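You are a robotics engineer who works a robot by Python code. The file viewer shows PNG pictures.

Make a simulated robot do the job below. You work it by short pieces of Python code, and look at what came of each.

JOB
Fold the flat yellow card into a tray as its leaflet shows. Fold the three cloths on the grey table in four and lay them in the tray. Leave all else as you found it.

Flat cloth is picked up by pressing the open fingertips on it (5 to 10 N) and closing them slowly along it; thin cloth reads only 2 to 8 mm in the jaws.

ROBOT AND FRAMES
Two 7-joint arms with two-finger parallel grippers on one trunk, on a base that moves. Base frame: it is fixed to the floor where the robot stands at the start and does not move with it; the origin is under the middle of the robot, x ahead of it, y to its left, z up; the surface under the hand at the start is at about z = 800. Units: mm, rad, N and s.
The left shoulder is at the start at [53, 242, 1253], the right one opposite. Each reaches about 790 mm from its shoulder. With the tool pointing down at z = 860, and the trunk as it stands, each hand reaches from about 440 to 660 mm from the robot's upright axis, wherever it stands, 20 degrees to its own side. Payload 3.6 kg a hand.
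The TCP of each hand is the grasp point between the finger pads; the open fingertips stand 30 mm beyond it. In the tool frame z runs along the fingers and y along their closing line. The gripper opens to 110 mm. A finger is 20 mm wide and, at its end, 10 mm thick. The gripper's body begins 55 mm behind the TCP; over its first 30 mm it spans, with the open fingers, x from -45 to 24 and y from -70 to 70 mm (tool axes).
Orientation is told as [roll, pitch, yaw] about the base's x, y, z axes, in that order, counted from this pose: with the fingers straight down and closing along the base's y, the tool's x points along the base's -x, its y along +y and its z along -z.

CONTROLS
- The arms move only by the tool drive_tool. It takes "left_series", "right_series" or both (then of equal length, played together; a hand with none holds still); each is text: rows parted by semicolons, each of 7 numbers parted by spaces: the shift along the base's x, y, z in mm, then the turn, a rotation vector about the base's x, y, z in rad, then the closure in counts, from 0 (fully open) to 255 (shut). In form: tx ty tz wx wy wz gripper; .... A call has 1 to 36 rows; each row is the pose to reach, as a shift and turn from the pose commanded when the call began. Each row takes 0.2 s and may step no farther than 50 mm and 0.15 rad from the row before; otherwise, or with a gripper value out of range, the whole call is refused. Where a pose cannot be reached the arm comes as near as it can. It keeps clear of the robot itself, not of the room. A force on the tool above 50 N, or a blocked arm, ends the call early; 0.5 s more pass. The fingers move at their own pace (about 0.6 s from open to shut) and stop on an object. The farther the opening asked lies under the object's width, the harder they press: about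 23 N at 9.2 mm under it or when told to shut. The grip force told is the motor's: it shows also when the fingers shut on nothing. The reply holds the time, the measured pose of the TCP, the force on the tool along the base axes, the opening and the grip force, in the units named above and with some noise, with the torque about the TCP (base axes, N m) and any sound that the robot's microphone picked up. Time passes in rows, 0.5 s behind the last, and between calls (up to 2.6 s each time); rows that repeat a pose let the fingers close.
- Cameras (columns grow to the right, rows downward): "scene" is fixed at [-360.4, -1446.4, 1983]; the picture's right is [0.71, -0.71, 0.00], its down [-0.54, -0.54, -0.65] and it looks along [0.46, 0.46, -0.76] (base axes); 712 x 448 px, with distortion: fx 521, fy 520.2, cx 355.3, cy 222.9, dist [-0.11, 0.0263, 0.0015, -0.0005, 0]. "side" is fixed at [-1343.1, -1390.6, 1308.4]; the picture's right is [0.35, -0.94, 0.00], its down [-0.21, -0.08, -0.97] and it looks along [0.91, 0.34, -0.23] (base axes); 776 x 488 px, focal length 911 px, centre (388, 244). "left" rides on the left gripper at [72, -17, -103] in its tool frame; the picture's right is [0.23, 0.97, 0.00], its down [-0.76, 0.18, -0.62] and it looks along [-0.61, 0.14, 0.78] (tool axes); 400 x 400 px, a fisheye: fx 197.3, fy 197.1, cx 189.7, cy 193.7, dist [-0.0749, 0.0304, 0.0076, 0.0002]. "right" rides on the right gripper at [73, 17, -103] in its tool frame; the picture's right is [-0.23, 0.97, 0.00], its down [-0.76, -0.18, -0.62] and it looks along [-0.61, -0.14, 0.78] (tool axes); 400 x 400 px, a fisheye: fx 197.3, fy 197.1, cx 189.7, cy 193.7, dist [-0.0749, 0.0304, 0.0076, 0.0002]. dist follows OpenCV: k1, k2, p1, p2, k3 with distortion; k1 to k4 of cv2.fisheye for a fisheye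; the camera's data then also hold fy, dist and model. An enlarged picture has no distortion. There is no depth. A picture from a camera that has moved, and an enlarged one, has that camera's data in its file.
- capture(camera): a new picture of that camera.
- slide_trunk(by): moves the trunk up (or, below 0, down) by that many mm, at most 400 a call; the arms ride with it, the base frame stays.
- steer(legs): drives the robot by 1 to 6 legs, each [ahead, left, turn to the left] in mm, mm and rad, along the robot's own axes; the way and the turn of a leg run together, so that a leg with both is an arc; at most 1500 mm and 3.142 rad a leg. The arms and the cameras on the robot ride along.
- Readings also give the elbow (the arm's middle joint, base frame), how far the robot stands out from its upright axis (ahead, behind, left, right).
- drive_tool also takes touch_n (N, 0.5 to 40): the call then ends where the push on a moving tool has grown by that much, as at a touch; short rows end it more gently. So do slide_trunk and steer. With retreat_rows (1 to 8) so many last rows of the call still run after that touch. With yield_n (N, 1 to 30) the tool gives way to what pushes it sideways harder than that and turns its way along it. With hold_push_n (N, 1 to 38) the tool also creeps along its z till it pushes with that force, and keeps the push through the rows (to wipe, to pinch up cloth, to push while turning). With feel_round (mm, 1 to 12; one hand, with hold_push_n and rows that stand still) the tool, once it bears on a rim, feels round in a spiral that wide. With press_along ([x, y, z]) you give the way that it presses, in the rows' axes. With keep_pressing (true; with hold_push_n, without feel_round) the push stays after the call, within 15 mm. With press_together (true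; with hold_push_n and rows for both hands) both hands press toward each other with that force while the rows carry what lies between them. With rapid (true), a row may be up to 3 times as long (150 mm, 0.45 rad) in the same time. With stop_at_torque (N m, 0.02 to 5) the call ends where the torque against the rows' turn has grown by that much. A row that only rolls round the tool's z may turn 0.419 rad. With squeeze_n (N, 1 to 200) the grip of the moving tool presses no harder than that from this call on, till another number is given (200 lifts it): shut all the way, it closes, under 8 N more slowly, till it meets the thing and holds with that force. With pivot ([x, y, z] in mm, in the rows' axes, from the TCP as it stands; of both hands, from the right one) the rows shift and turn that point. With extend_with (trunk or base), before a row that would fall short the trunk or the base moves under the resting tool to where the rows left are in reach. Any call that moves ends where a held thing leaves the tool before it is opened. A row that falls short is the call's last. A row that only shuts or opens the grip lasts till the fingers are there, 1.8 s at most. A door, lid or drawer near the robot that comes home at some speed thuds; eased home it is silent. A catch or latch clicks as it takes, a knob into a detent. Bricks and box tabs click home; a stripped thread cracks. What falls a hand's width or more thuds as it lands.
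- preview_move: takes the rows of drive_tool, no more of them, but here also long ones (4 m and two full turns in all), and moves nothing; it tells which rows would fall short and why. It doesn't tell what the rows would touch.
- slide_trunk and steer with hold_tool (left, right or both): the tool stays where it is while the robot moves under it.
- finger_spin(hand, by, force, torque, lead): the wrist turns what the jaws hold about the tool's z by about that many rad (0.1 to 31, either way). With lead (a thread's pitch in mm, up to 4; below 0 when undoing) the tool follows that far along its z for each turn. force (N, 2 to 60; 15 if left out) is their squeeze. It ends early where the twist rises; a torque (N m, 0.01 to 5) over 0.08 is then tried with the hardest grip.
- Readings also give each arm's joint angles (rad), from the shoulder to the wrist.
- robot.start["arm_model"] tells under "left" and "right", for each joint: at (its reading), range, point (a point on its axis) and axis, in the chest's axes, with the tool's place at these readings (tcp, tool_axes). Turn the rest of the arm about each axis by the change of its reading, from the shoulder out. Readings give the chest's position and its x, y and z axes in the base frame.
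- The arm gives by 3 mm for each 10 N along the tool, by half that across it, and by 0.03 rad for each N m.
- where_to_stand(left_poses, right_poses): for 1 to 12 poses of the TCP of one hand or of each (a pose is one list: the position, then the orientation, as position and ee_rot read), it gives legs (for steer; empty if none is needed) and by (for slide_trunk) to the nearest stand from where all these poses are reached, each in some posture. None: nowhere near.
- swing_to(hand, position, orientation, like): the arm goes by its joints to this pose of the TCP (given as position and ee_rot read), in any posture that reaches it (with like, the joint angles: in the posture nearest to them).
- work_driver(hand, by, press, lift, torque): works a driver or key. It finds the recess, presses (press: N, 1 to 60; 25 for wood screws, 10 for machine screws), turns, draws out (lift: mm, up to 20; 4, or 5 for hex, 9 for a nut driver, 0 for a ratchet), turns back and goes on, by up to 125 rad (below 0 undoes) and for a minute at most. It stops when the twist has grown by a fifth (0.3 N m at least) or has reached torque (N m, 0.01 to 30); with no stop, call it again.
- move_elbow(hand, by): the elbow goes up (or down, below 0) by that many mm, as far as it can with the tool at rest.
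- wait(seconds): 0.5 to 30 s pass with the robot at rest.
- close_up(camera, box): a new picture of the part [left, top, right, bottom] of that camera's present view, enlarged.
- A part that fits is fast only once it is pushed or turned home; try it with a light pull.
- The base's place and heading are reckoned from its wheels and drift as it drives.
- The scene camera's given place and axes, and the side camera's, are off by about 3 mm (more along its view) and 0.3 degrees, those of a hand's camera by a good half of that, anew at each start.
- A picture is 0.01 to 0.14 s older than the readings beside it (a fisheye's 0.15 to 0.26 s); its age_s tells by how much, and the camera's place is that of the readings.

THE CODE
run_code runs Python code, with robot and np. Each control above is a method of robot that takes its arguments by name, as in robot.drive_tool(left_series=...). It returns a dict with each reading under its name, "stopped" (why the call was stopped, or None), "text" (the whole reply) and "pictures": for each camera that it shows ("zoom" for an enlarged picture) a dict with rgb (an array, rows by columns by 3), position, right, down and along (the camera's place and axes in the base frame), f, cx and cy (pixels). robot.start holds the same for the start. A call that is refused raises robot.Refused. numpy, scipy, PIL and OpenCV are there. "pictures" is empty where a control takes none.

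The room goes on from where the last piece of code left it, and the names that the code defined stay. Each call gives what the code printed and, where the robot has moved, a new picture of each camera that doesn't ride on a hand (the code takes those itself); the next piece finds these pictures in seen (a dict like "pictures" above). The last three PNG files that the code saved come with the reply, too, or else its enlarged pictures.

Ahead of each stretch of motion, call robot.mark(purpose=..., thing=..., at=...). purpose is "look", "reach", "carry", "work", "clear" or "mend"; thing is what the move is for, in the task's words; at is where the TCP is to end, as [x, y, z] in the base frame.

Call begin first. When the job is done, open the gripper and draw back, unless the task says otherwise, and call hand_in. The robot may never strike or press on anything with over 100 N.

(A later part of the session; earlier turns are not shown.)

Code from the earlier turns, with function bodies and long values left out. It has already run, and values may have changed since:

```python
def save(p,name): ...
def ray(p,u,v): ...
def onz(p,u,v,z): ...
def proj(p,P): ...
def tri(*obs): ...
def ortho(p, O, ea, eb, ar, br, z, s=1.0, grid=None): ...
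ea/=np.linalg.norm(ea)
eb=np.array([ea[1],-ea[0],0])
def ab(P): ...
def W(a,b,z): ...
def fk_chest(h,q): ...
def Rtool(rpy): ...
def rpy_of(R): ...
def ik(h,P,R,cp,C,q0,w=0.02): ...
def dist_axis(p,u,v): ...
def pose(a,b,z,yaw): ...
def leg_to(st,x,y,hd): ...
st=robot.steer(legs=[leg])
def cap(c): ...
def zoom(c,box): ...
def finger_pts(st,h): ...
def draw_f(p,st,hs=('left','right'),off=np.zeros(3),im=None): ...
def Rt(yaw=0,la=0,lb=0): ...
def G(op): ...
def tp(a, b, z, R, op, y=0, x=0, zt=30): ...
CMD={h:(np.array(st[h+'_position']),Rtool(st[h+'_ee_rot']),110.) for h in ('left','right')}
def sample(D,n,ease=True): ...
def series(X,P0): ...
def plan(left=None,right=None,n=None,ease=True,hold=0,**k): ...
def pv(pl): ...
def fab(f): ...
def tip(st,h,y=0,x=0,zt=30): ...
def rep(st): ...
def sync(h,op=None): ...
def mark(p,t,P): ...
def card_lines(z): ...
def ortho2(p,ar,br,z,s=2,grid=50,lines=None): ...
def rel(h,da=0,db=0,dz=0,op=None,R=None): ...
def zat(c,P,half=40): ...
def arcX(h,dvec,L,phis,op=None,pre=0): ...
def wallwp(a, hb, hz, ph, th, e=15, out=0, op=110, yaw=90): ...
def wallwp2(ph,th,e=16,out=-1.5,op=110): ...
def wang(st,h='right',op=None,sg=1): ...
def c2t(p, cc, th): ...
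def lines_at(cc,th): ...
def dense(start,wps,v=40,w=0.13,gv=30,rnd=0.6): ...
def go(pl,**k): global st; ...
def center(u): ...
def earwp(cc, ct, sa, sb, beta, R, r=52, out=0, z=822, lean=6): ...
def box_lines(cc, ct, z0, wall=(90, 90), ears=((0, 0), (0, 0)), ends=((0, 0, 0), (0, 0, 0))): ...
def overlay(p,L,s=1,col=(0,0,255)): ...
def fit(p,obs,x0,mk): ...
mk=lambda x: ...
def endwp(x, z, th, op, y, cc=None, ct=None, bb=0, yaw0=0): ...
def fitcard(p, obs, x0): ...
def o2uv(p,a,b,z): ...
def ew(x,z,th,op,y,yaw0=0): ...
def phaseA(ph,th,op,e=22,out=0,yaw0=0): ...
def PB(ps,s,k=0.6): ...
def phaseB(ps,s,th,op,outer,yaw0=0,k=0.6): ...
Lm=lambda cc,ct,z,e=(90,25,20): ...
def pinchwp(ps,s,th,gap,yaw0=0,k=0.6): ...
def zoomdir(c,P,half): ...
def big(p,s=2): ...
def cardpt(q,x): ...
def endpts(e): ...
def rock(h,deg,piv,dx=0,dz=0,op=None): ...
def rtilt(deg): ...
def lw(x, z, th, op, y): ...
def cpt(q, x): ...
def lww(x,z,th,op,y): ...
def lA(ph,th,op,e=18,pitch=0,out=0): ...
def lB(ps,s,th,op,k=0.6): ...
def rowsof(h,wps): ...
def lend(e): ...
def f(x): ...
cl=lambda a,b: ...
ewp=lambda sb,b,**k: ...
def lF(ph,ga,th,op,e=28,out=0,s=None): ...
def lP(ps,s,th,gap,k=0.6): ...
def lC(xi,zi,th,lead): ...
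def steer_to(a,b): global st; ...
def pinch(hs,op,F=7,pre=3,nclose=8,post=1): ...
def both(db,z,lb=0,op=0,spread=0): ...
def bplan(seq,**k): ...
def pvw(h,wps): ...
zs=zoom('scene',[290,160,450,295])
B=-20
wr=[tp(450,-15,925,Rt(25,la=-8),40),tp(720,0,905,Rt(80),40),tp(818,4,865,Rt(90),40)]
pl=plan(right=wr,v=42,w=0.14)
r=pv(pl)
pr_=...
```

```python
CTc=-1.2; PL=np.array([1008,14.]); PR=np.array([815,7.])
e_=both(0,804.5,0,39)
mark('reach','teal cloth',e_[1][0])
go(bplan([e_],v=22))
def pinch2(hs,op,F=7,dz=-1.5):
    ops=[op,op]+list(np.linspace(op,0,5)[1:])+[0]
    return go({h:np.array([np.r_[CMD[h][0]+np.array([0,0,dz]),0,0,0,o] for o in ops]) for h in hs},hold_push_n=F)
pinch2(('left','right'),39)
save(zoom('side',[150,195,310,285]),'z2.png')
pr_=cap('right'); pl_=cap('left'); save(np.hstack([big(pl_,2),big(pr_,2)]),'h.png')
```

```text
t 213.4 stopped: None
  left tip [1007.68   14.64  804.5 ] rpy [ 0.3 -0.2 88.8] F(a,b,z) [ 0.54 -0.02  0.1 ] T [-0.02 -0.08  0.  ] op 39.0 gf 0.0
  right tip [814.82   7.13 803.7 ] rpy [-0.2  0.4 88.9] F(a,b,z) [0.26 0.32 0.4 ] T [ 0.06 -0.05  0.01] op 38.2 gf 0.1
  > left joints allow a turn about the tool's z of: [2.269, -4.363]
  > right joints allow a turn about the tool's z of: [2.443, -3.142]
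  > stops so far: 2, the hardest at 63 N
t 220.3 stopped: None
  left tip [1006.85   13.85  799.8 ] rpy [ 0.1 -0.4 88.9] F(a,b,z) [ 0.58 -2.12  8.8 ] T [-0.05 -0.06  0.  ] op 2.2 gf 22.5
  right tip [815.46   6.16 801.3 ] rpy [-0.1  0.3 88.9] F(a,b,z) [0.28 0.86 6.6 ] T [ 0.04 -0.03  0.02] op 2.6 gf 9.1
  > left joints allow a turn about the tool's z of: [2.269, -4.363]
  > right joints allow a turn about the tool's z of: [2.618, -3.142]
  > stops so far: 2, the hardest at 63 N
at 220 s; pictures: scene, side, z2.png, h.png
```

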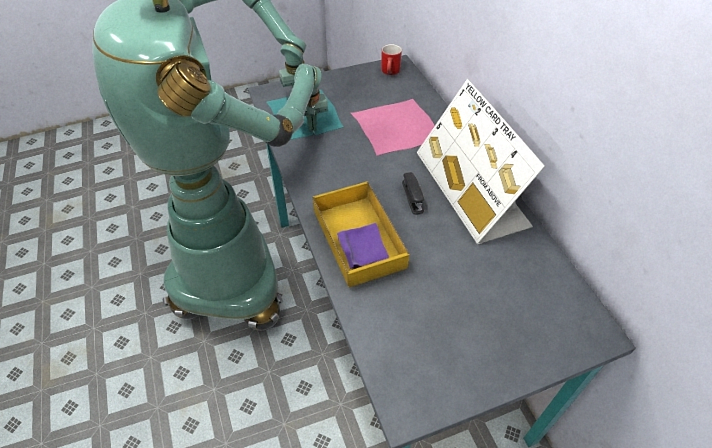

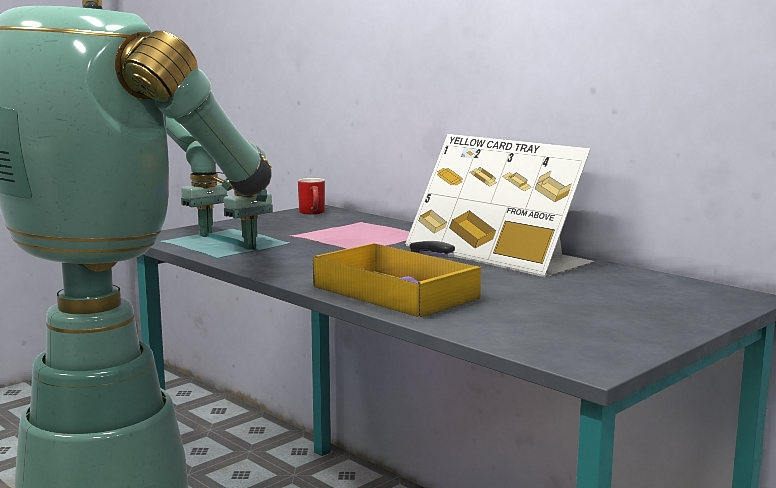

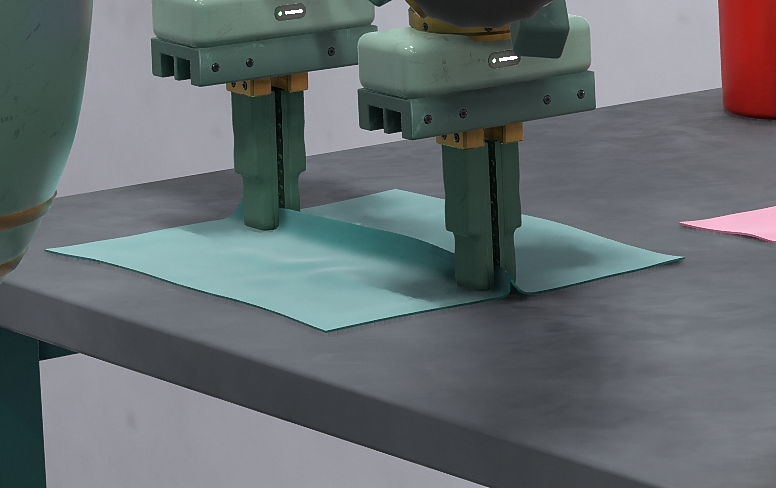

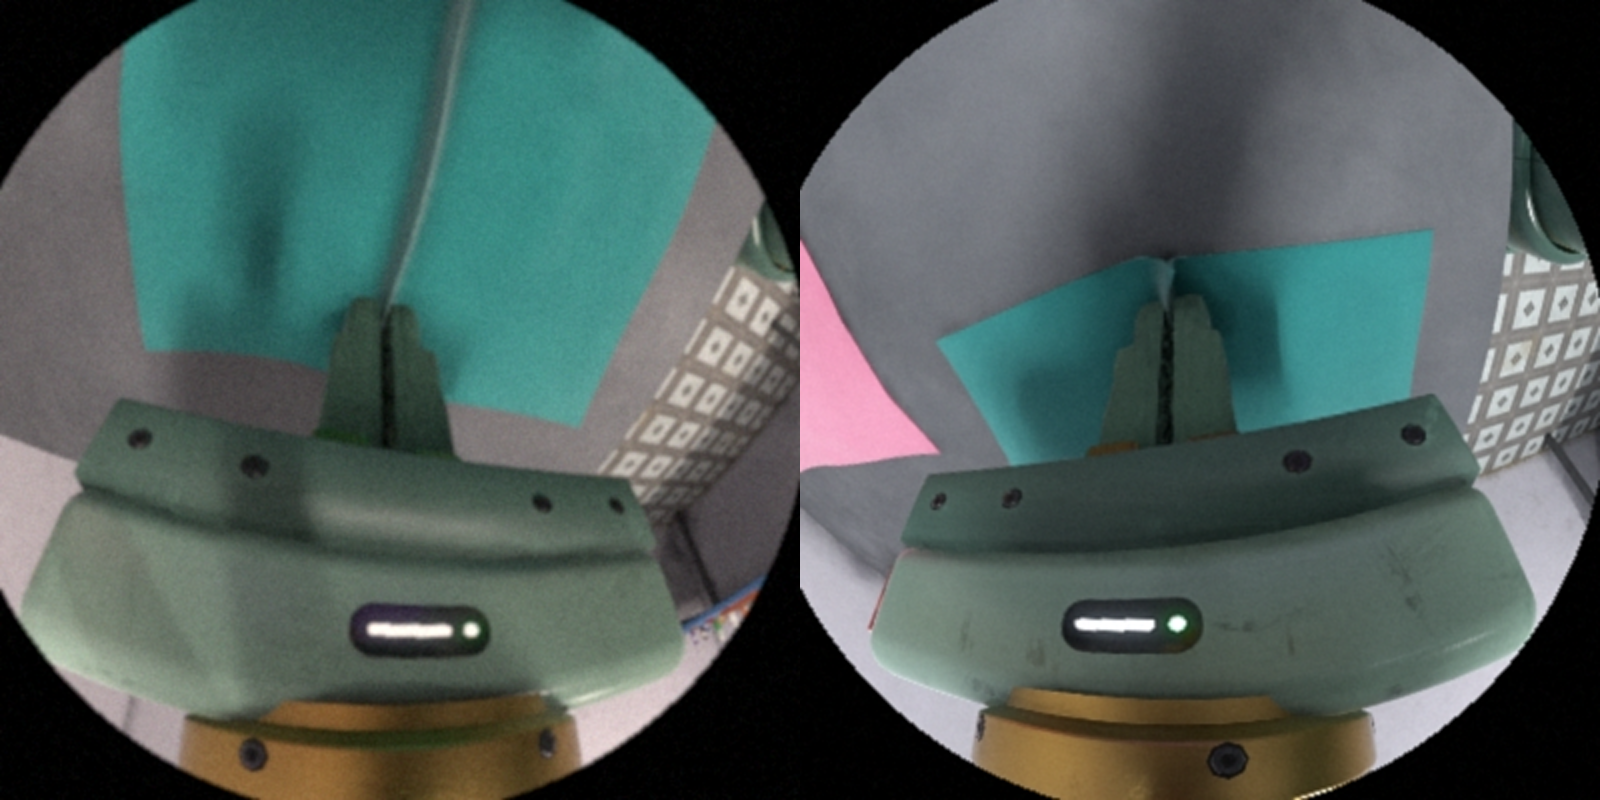

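```python
for h in CMD:
    P,R_,o=CMD[h]; CMD[h]=(P+np.array([0,0,-2.]),R_,0)
PL=tip(st,'left')[:2]; PR=tip(st,'right')[:2]
mark('work','teal cloth',both(55,924)[1][0])
go(bplan([both(8,850),both(35,905,spread=-1),both(55,924,spread=-1)],v=20,rnd=0.4))
save(zoom('side',[150,165,320,272]),'z2.png')
pr_=cap('right'); pl_=cap('left'); save(np.hstack([big(pl_,2),big(pr_,2)]),'h.png')
```

```text
t 222.5 stopped: None
  left tip [1006.16   68.97  923.9 ] rpy [ 0.1  0.1 88.7] F(a,b,z) [ 0.41 -0.3   0.  ] T [-0.06 -0.06  0.  ] op 2.2 gf 23.0
  right tip [814.32  61.67 923.3 ] rpy [ 0.1  0.  88.5] F(a,b,z) [0.21 0.23 0.1 ] T [ 0.03 -0.01  0.  ] op 2.6 gf 9.0
  > left joints allow a turn about the tool's z of: [1.92, -4.189]
  > right joints allow a turn about the tool's z of: [2.618, -3.142]
  > stops so far: 2, the hardest at 63 N
at 223 s; pictures: scene, side, z2.png, h.png
```

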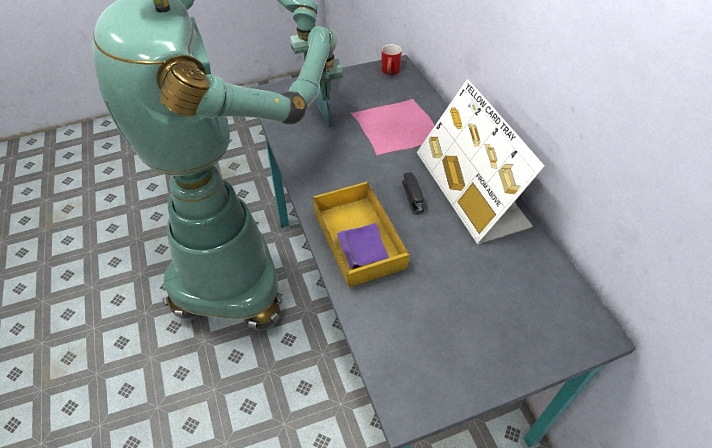

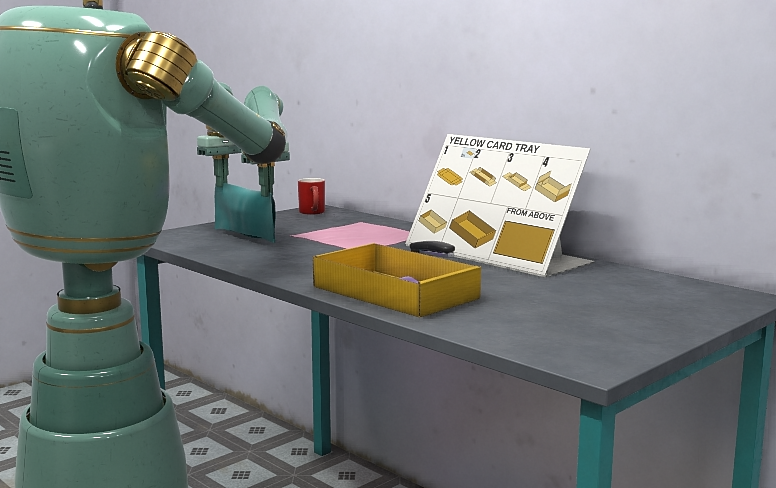

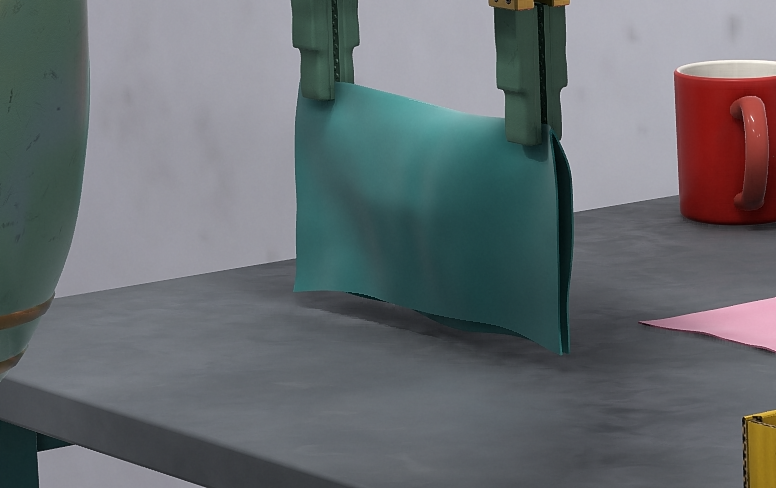

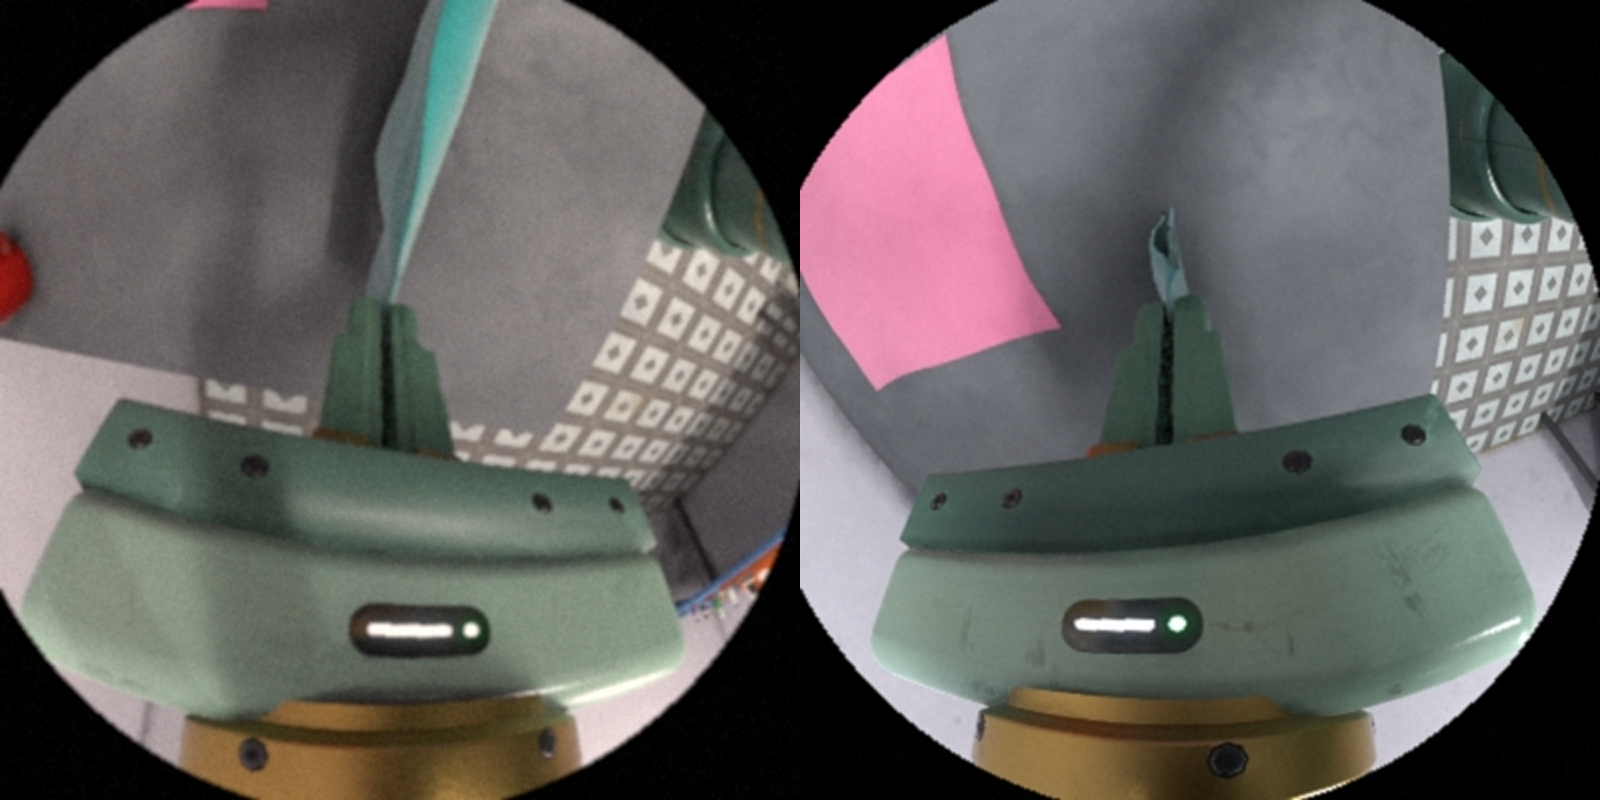

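```python
s_=-2
seq=[both(46,914,2,spread=s_),both(17,899,7,spread=s_),both(-13,877,14,spread=s_),both(-43,849,22,spread=s_),both(-68,824,28,spread=s_),both(-80,813,30,spread=s_)]
pl=bplan(seq,v=18,rnd=0.4)
r=pv(pl)
if 'every row is in reach' in r['text']:
    mark('work','teal cloth',seq[-1][1][0])
    go(pl)
    seq=[both(-81,814,30,22,s_),both(-94,834,30,32,s_),both(-100,858,22,39,s_)]
    mark('clear','teal cloth',seq[-1][1][0])
    go(bplan(seq,v=16,gv=16,rnd=0.4))
    save(zoom('side',[150,195,310,285]),'z2.png')
    pr_=cap('right'); pl_=cap('left')
    save(ortho2(pr_,(750,1000),(-130,100),801,s=2.5,grid=25),'o1.png')
    save(ortho2(pl_,(850,1100),(-130,100),801,s=2.5,grid=25),'o2.png')
```

```text
13 rows: left hand would fall short: row 10, 11, 12, 13 (row 10: joint 5 at its end (1 is at the shoulder); short by 18.0 mm and 0.052 rad; another posture of the arm reaches the last pose; with extend_with the robot looks for a place from which the rows are in reach)
at 223 s; pictures: scene, side
```

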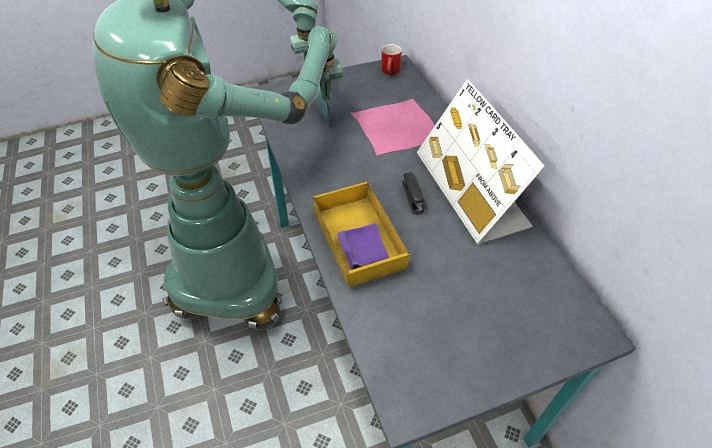

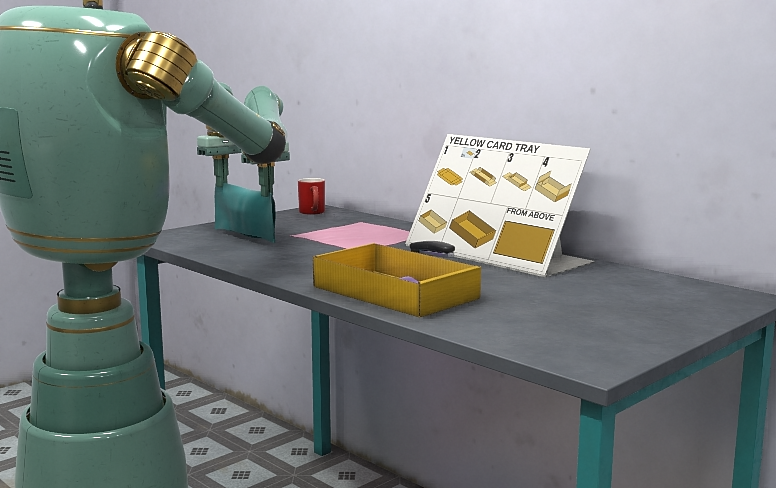

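```python
print(st['left_joint angles'], [ (j['range']) for j in robot.start['arm_model']['left']['joints']] if 'joints' in robot.start['arm_model']['left'] else robot.start['arm_model']['left'].keys())
PL0,PR0=PL.copy(),PR.copy()
def layseq(T,s_=-2):
    return [both(46,914,2*T/30,spread=s_),both(17,899,7*T/30,spread=s_),both(-13,877,14*T/30,spread=s_),both(-43,849,22*T/30,spread=s_),both(-68,824,28*T/30,spread=s_),both(-80,813,T,spread=s_)]
def relseq(T,s_=-2):
    return [both(-81,814,T,22,s_),both(-94,834,T,32,s_),both(-100,858,T*0.7,39,s_)]
for da,T in [(0,22),(0,18),(-100,30),(-180,30),(-260,30)]:
    PL=PL0+[da,0]; PR=PR0+[da,0]
    seq=([both(55,926,0,spread=-1)] if da else [])+layseq(T)+relseq(T)
    print(da,T,end=' '); pv(bplan(seq,v=22,rnd=0.4))
PL,PR=PL0.copy(),PR0.copy()
```

```text
[1.815, 0.639, -2.149, 1.609, -1.806, 1.274, -1.044] dict_keys(['at', 'range', 'point', 'axis', 'slides', 'tcp', 'tool_axes'])
0 22 13 rows: left hand would fall short: row 9, 10, 11 (row 9: joint 5 at its end (1 is at the shoulder); short by 19.0 mm and 0.035 rad; another posture of the arm reaches the last pose; with extend_with the robot looks for a place from which the rows are in reach)
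0 18 13 rows: left hand would fall short: row 10, 11 (row 10: joint 5 at its end (1 is at the shoulder); short by 8.0 mm and 0.017 rad; another posture of the arm reaches the last pose; with extend_with the robot looks for a place from which the rows are in reach)
-100 30 18 rows: left hand would fall short: row 13, 14, 15, 16, 17 (row 13: joint 3, 5 at its end (1 is at the shoulder); short by 12.0 mm and 0.035 rad; another posture of the arm reaches the last pose; with extend_with the robot looks for a place from which the rows are in reach)
-180 30 22 rows: every row is in reach
-260 30 26 rows: every row is in reach
at 223 s; pictures: scene, side
```

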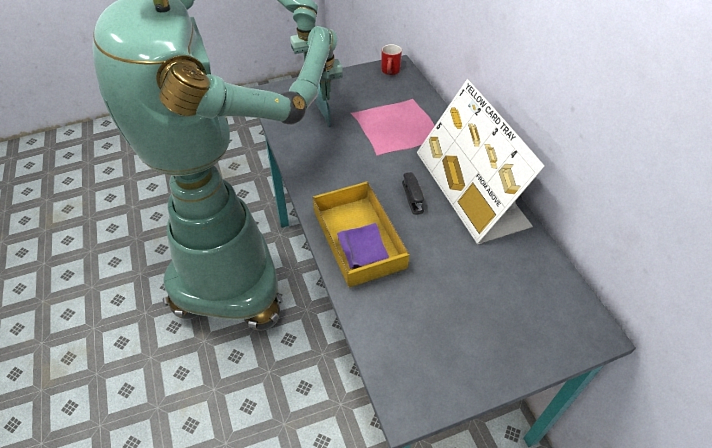

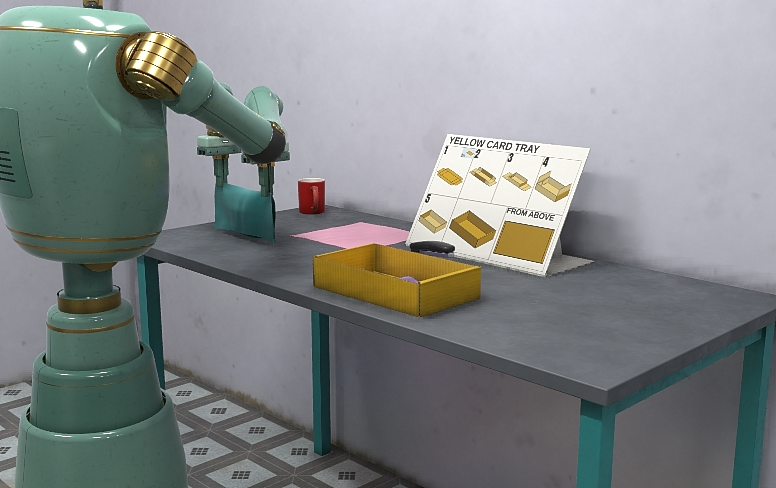

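```python
PL=PL0+[-30,0]; PR=PR0+[-30,0]; first=both(57,932,0,spread=-2)
PL=PL0+[-185,0]; PR=PR0+[-185,0]; second=both(62,932,0,spread=-3)
PL=PL0+[-210,0]; PR=PR0+[-210,0]
seq=[first,second,both(58,924,0,spread=-3)]+layseq(30,-3)
pl=bplan(seq,v=[28,30,18]+[18]*6,rnd=0.5)
r=pv(pl)
if 'every row is in reach' in r['text']:
    mark('work','teal cloth',seq[-1][1][0])
    go(pl)
    seq=relseq(30,-3)
    pl=bplan(seq,v=16,gv=16,rnd=0.4); r=pv(pl)
    if 'every row is in reach' in r['text']:
        mark('clear','teal cloth',seq[-1][1][0])
        go(pl)
    save(zoom('side',[180,210,340,300]),'z2.png')
    pr_=cap('right'); pl_=cap('left')
    save(ortho2(pr_,(540,790),(-130,100),801,s=2.5,grid=25),'o1.png')
    save(ortho2(pl_,(640,890),(-130,100),801,s=2.5,grid=25),'o2.png')
```

```text
20 rows: every row is in reach
resync right [-1.03  1.05 -1.18]
t 227.6 stopped: None
  left tip [797.48 -66.38 811.94] rpy [-29.7   0.2  88.6] F(a,b,z) [ 0.09 -0.04 -0.1 ] T [-0.01 -0.03 -0.01] op 2.2 gf 23.1
  right tip [607.61 -72.92 812.02] rpy [-29.6  -0.1  88.6] F(a,b,z) [0.67 1.01 0.4 ] T [ 0.15 -0.07 -0.02] op 2.4 gf 8.9
  > left joints allow a turn about the tool's z of: [3.665, -2.443]
  > right joints allow a turn about the tool's z of: [2.443, -4.189]
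  > stops so far: 2, the hardest at 63 N
6 rows: every row is in reach
t 229.3 stopped: None
  left tip [797.83 -85.84 857.19] rpy [-21.    0.1  88.6] F(a,b,z) [ 0.36 -0.16 -0.1 ] T [-0.05 -0.06 -0.01] op 37.6 gf 0.0
  right tip [609.48 -94.18 858.38] rpy [-21.5  -0.1  89. ] F(a,b,z) [0.42 0.69 0.  ] T [ 0.09 -0.04  0.  ] op 37.8 gf 0.0
  > left joints allow a turn about the tool's z of: [3.84, -2.967]
  > right joints allow a turn about the tool's z of: [2.269, -4.014]
  > stops so far: 2, the hardest at 63 N
at 229 s; pictures: scene, side, z2.png, o1.png, o2.png
```

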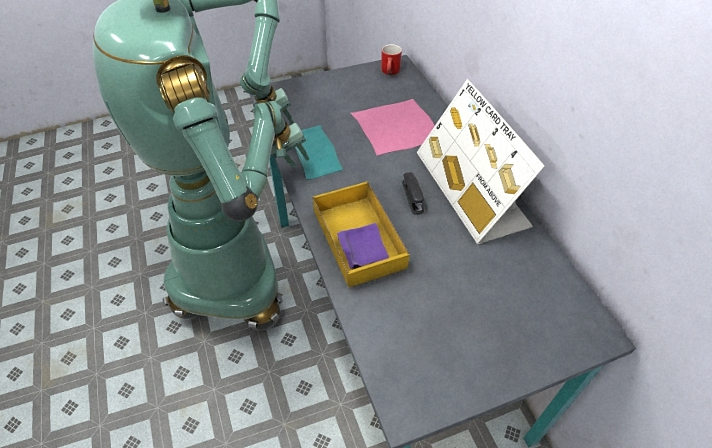

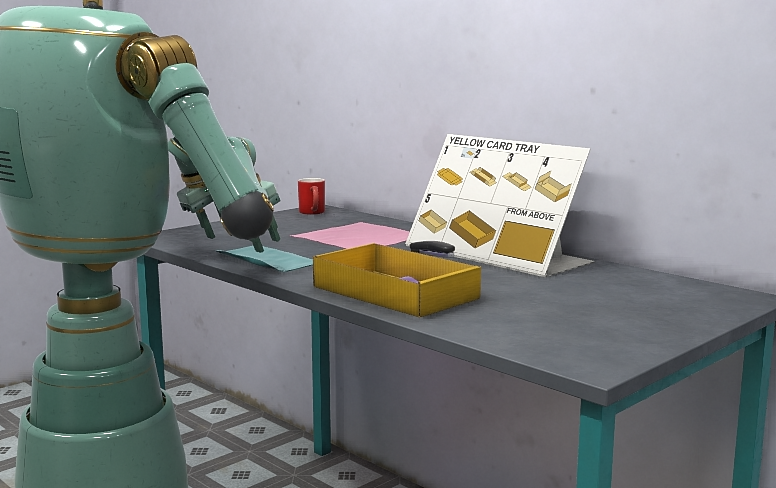

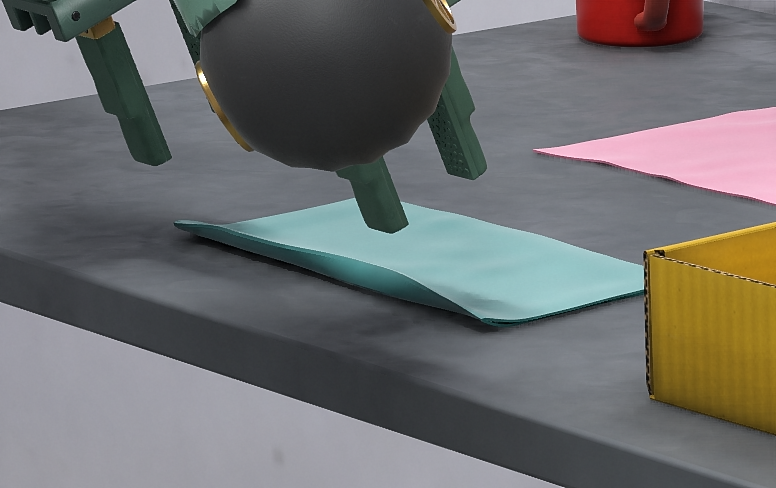

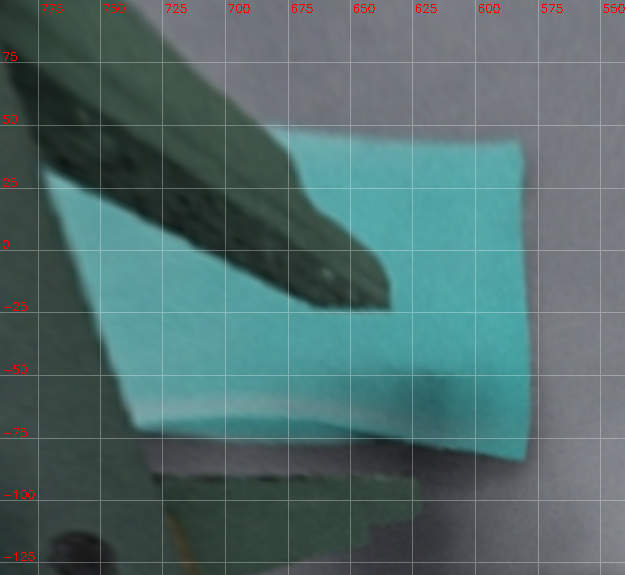

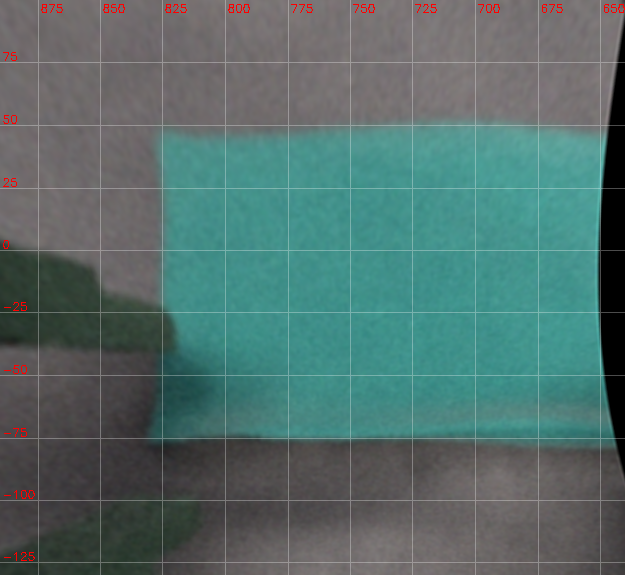

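```python
def two(wl,wr,vl=45,vr=40,w=0.14,extra_l=3,rnd=0.6):
    DL=dense(CMD['left'],wl,v=vl,w=w,rnd=rnd); DR=dense(CMD['right'],wr,v=vr,w=w,rnd=rnd)
    nr=int(np.ceil(DR[1]+1.5)); nl=int(np.ceil(DL[1]+extra_l)); n=max(nr,nl)
    XL=sample(DL[0],nl); XR=sample(DR[0],nr)
    return {'left':np.vstack([XL]+[XL[-1:]]*(n-nl)),'right':np.vstack([XR]+[XR[-1:]]*(n-nr))}
CT2=-1.0; R2=Rt(CT2)
wl=[tp(850,-60,880,Rt(89,lb=14),39),tp(935,40,885,Rt(90,lb=8),39)]
wr=[tp(635,-75,872,Rt(60,lb=12),39),tp(702,-19,848,Rt(6),39),tp(704,-17,807,R2,39)]
pl=two(wl,wr,vl=40,vr=[40,40,18],extra_l=2)
r=pv(pl)
if 'every row is in reach' in r['text']:
    mark('reach','teal cloth',wr[-1][0])
    go(pl)
    pr_=cap('right'); save(ortho2(pr_,(545,865),(-120,80),802,s=3,grid=25),'o1.png')
```

```text
15 rows: every row is in reach
t 232.5 stopped: None
  left tip [936.14  40.04 884.4 ] rpy [-8.1  0.2 89.9] F(a,b,z) [ 0.36 -0.16  0.1 ] T [-0.04 -0.06  0.  ] op 37.6 gf 0.1
  right tip [704.54 -17.92 806.8 ] rpy [-0.1  0.1 -0.9] F(a,b,z) [ 0.47  0.56 -0.2 ] T [ 0.07 -0.06  0.01] op 37.8 gf 0.2
  > left joints allow a turn about the tool's z of: [2.618, -4.189]
  > right joints allow a turn about the tool's z of: [1.571, -4.712]
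  > stops so far: 2, the hardest at 63 N
at 233 s; pictures: scene, side, o1.png
```

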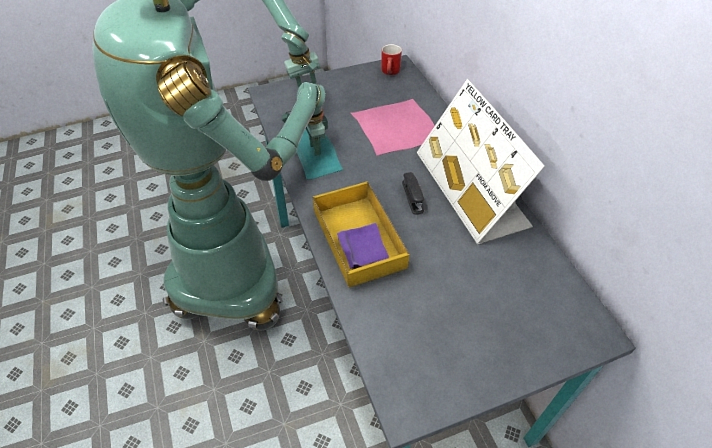

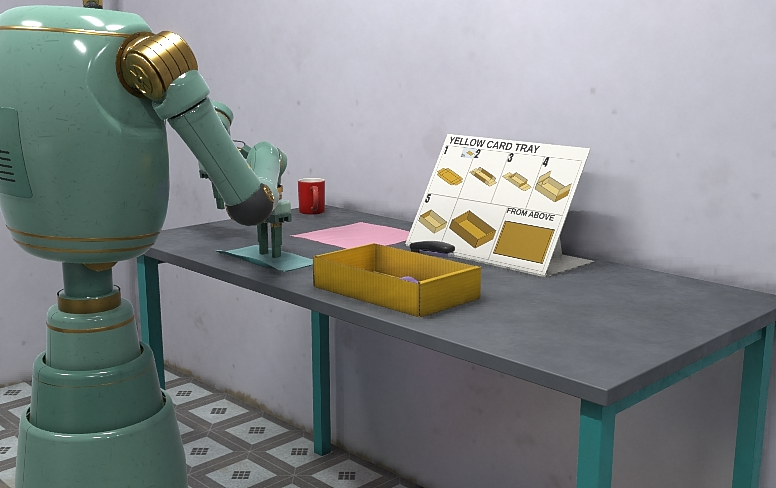

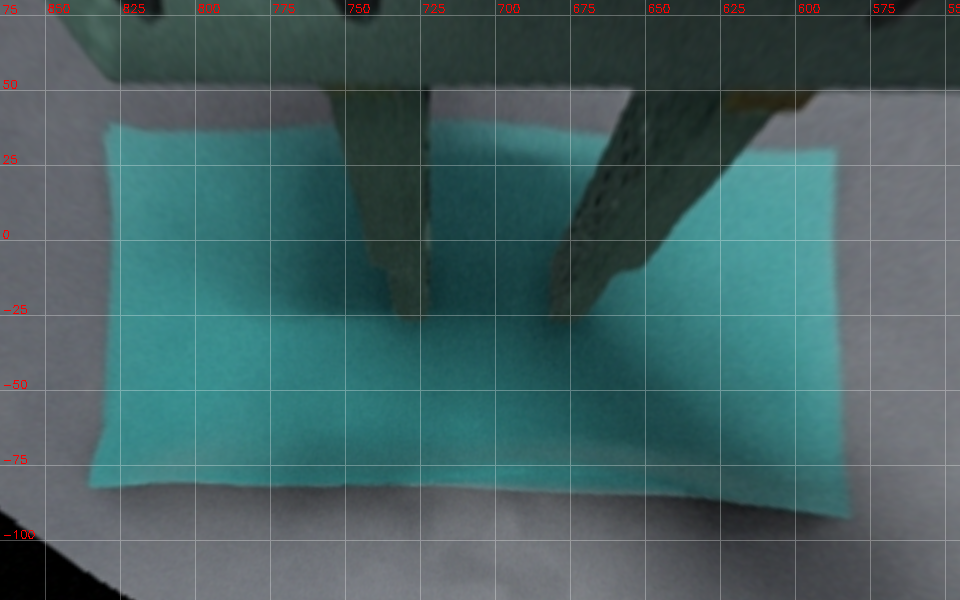

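```python
mark('reach','teal cloth',tp(708,-21,801,R2,0)[0])
P=CMD['right'][0]+3.5*ea-3.5*eb+np.array([0,0,-2])
X=np.array([np.r_[P,0,0,0,o] for o in [39,39,39,29,19,10,0,0]])
go({'right':X},hold_push_n=7)
save(zoom('side',[200,225,330,305]),'z2.png')
pr_=cap('right'); save(ortho2(pr_,(545,865),(-120,80),802,s=3,grid=25),'o1.png')
save(zoom('scene',[275,115,365,190]),'z1.png')
```

```text
t 239.7 stopped: None
  left tip [936.09  40.17 884.1 ] rpy [-8.1  0.2 89.9] F(a,b,z) [ 0.5  -0.11  0.  ] T [-0.02 -0.08  0.  ] op 37.6 gf 0.0
  right tip [707.84 -20.71 801.5 ] rpy [-0.1 -0.1 -0.9] F(a,b,z) [0.38 1.58 6.5 ] T [0. 0. 0.] op 2.2 gf 10.4
  > right joints allow a turn about the tool's z of: [1.571, -4.712]
  > stops so far: 2, the hardest at 63 N
at 240 s; pictures: scene, side, z2.png, o1.png, z1.png
```

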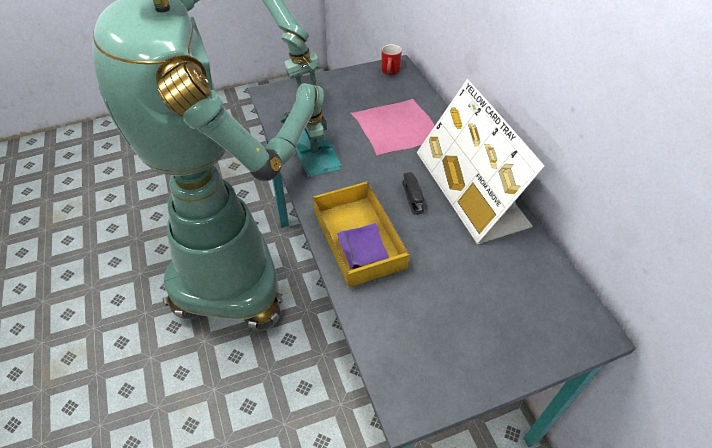

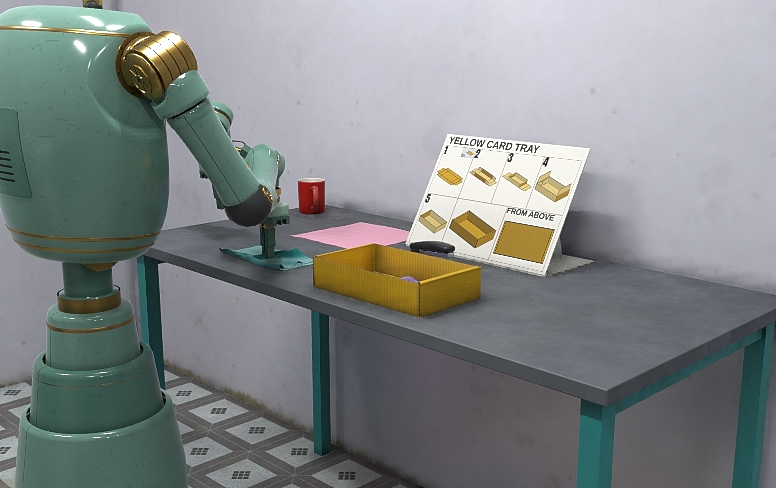

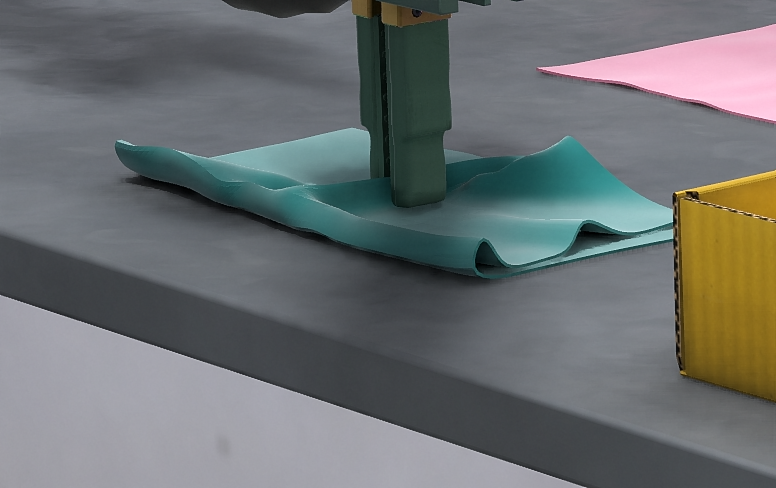

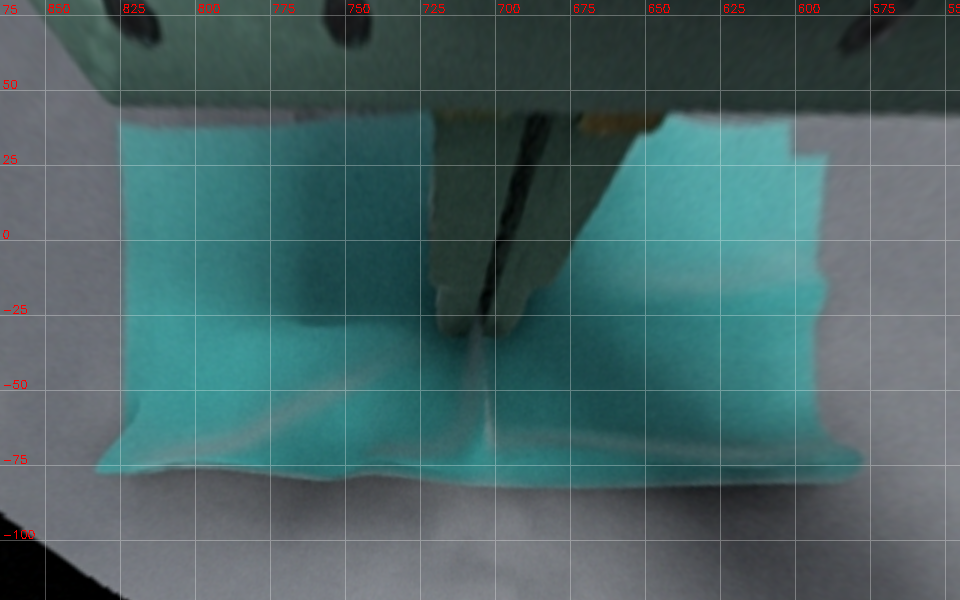

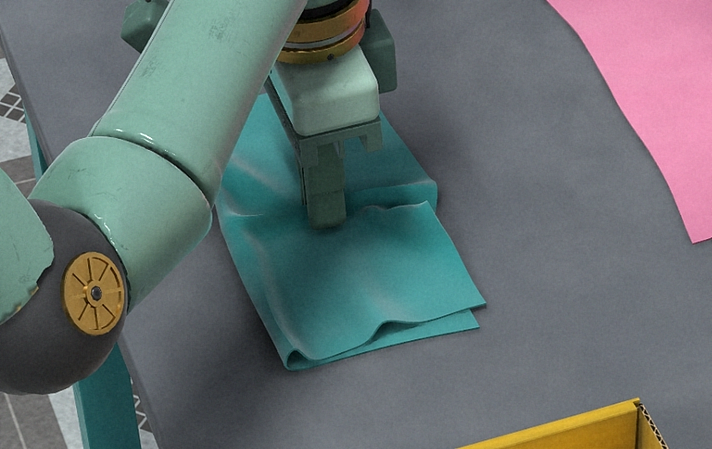

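```python
mark('mend','teal cloth',CMD['right'][0])
P=CMD['right'][0]
X=np.array([np.r_[P,0,0,0,o] for o in [25,52]])
go({'right':X},hold_push_n=5)
save(zoom('side',[200,225,330,305]),'z2.png')
pr_=cap('right'); save(ortho2(pr_,(545,865),(-120,80),802,s=3,grid=25),'o1.png')
save(zoom('scene',[275,115,365,190]),'z1.png')
```

```text
t 240.8 stopped: None
  left tip [936.04  40.3  884.  ] rpy [-8.1  0.2 89.9] F(a,b,z) [ 0.27 -0.12  0.  ] T [-0.04 -0.04  0.01] op 37.6 gf 0.1
  right tip [707.23 -20.78 801.8 ] rpy [-0.2 -0.1 -1. ] F(a,b,z) [0.45 1.   3.5 ] T [-0.    0.07 -0.02] op 51.8 gf 0.1
  > right joints allow a turn about the tool's z of: [1.571, -4.712]
  > stops so far: 2, the hardest at 63 N
at 241 s; pictures: scene, side, z2.png, o1.png, z1.png
```

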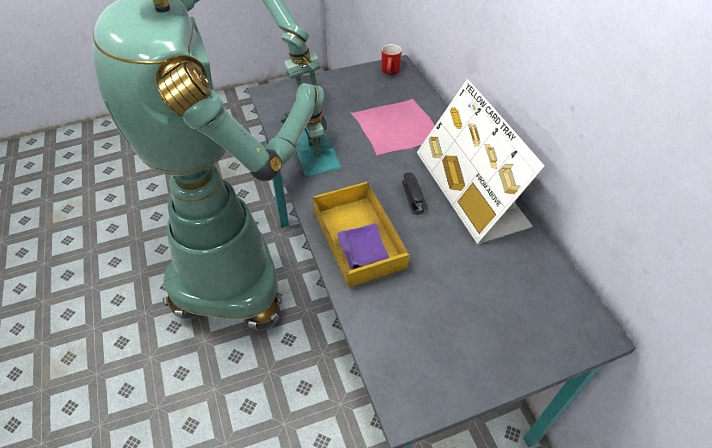

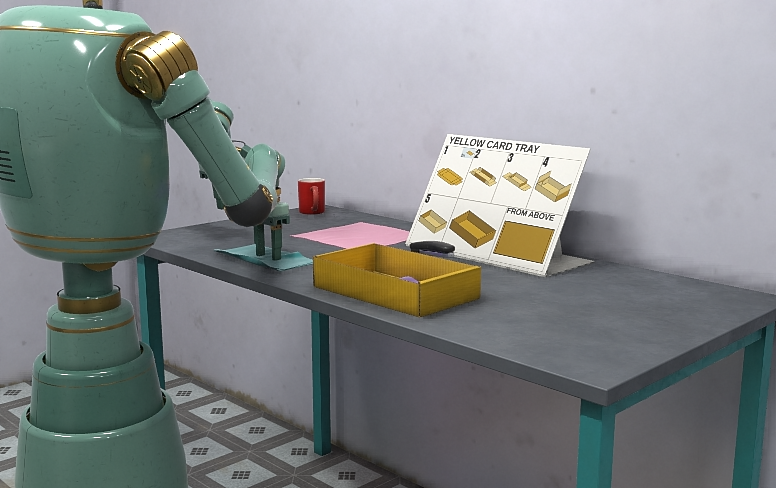

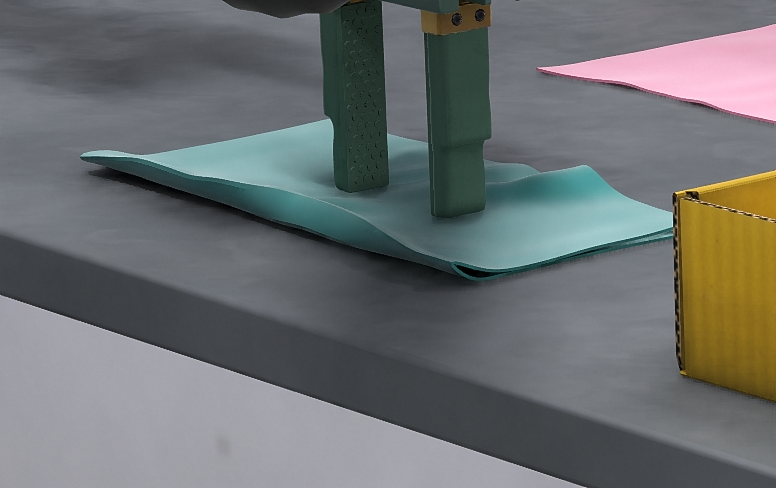

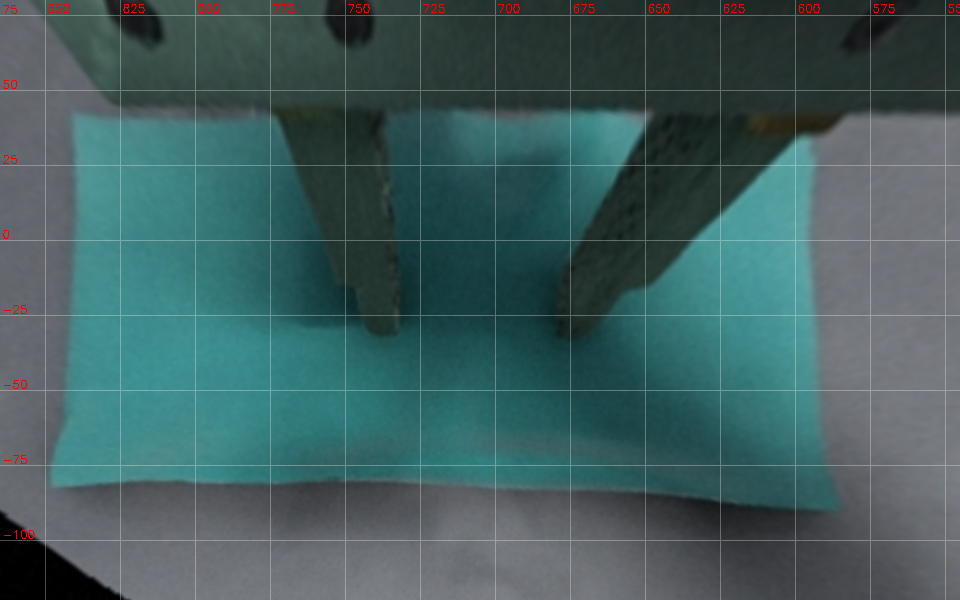

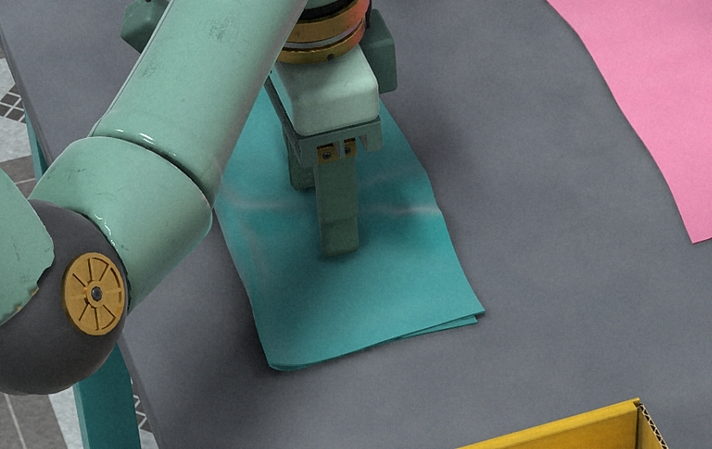

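```python
mark('mend','teal cloth',tp(718,-29,801,R2,0)[0])
go(plan(right=[tp(708,-21.5,809,R2,50),tp(717,-28,809,R2,46),tp(718,-29,804.5,R2,46)],v=8,rnd=0.3))
P=CMD['right'][0]+np.array([0,0,-2])
X=np.array([np.r_[P,0,0,0,o] for o in [46,46,46,38,30,22,14,7,0,0]])
go({'right':X},hold_push_n=10)
save(zoom('side',[200,225,330,305]),'z2.png')
pr_=cap('right'); save(ortho2(pr_,(555,875),(-120,80),802,s=3,grid=25),'o1.png')
save(zoom('scene',[275,115,365,190]),'z1.png')
```

```text
t 241.9 stopped: None
  left tip [936.08  40.39 884.1 ] rpy [-8.1  0.2 89.9] F(a,b,z) [ 0.5  -0.11  0.1 ] T [-0.02 -0.07  0.  ] op 37.6 gf 0.0
  right tip [718.82 -29.39 803.4 ] rpy [-0.2 -0.1 -1. ] F(a,b,z) [0.4  0.15 0.3 ] T [ 0.02 -0.05  0.  ] op 45.4 gf 0.0
  > right joints allow a turn about the tool's z of: [1.571, -4.712]
  > stops so far: 2, the hardest at 63 N
t 245.5 stopped: None
  left tip [936.    39.99 884.2 ] rpy [-8.1  0.2 89.9] F(a,b,z) [ 0.27 -0.12  0.1 ] T [-0.03 -0.04  0.  ] op 37.6 gf 0.0
  right tip [718.92 -28.73 801.5 ] rpy [-0.2  0.  -1. ] F(a,b,z) [-0.26  0.88  8.7 ] T [-0.01  0.02  0.01] op 9.4 gf 23.4
  > right joints allow a turn about the tool's z of: [1.571, -4.712]
  > stops so far: 2, the hardest at 63 N
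at 246 s; pictures: scene, side, z2.png, o1.png, z1.png
```

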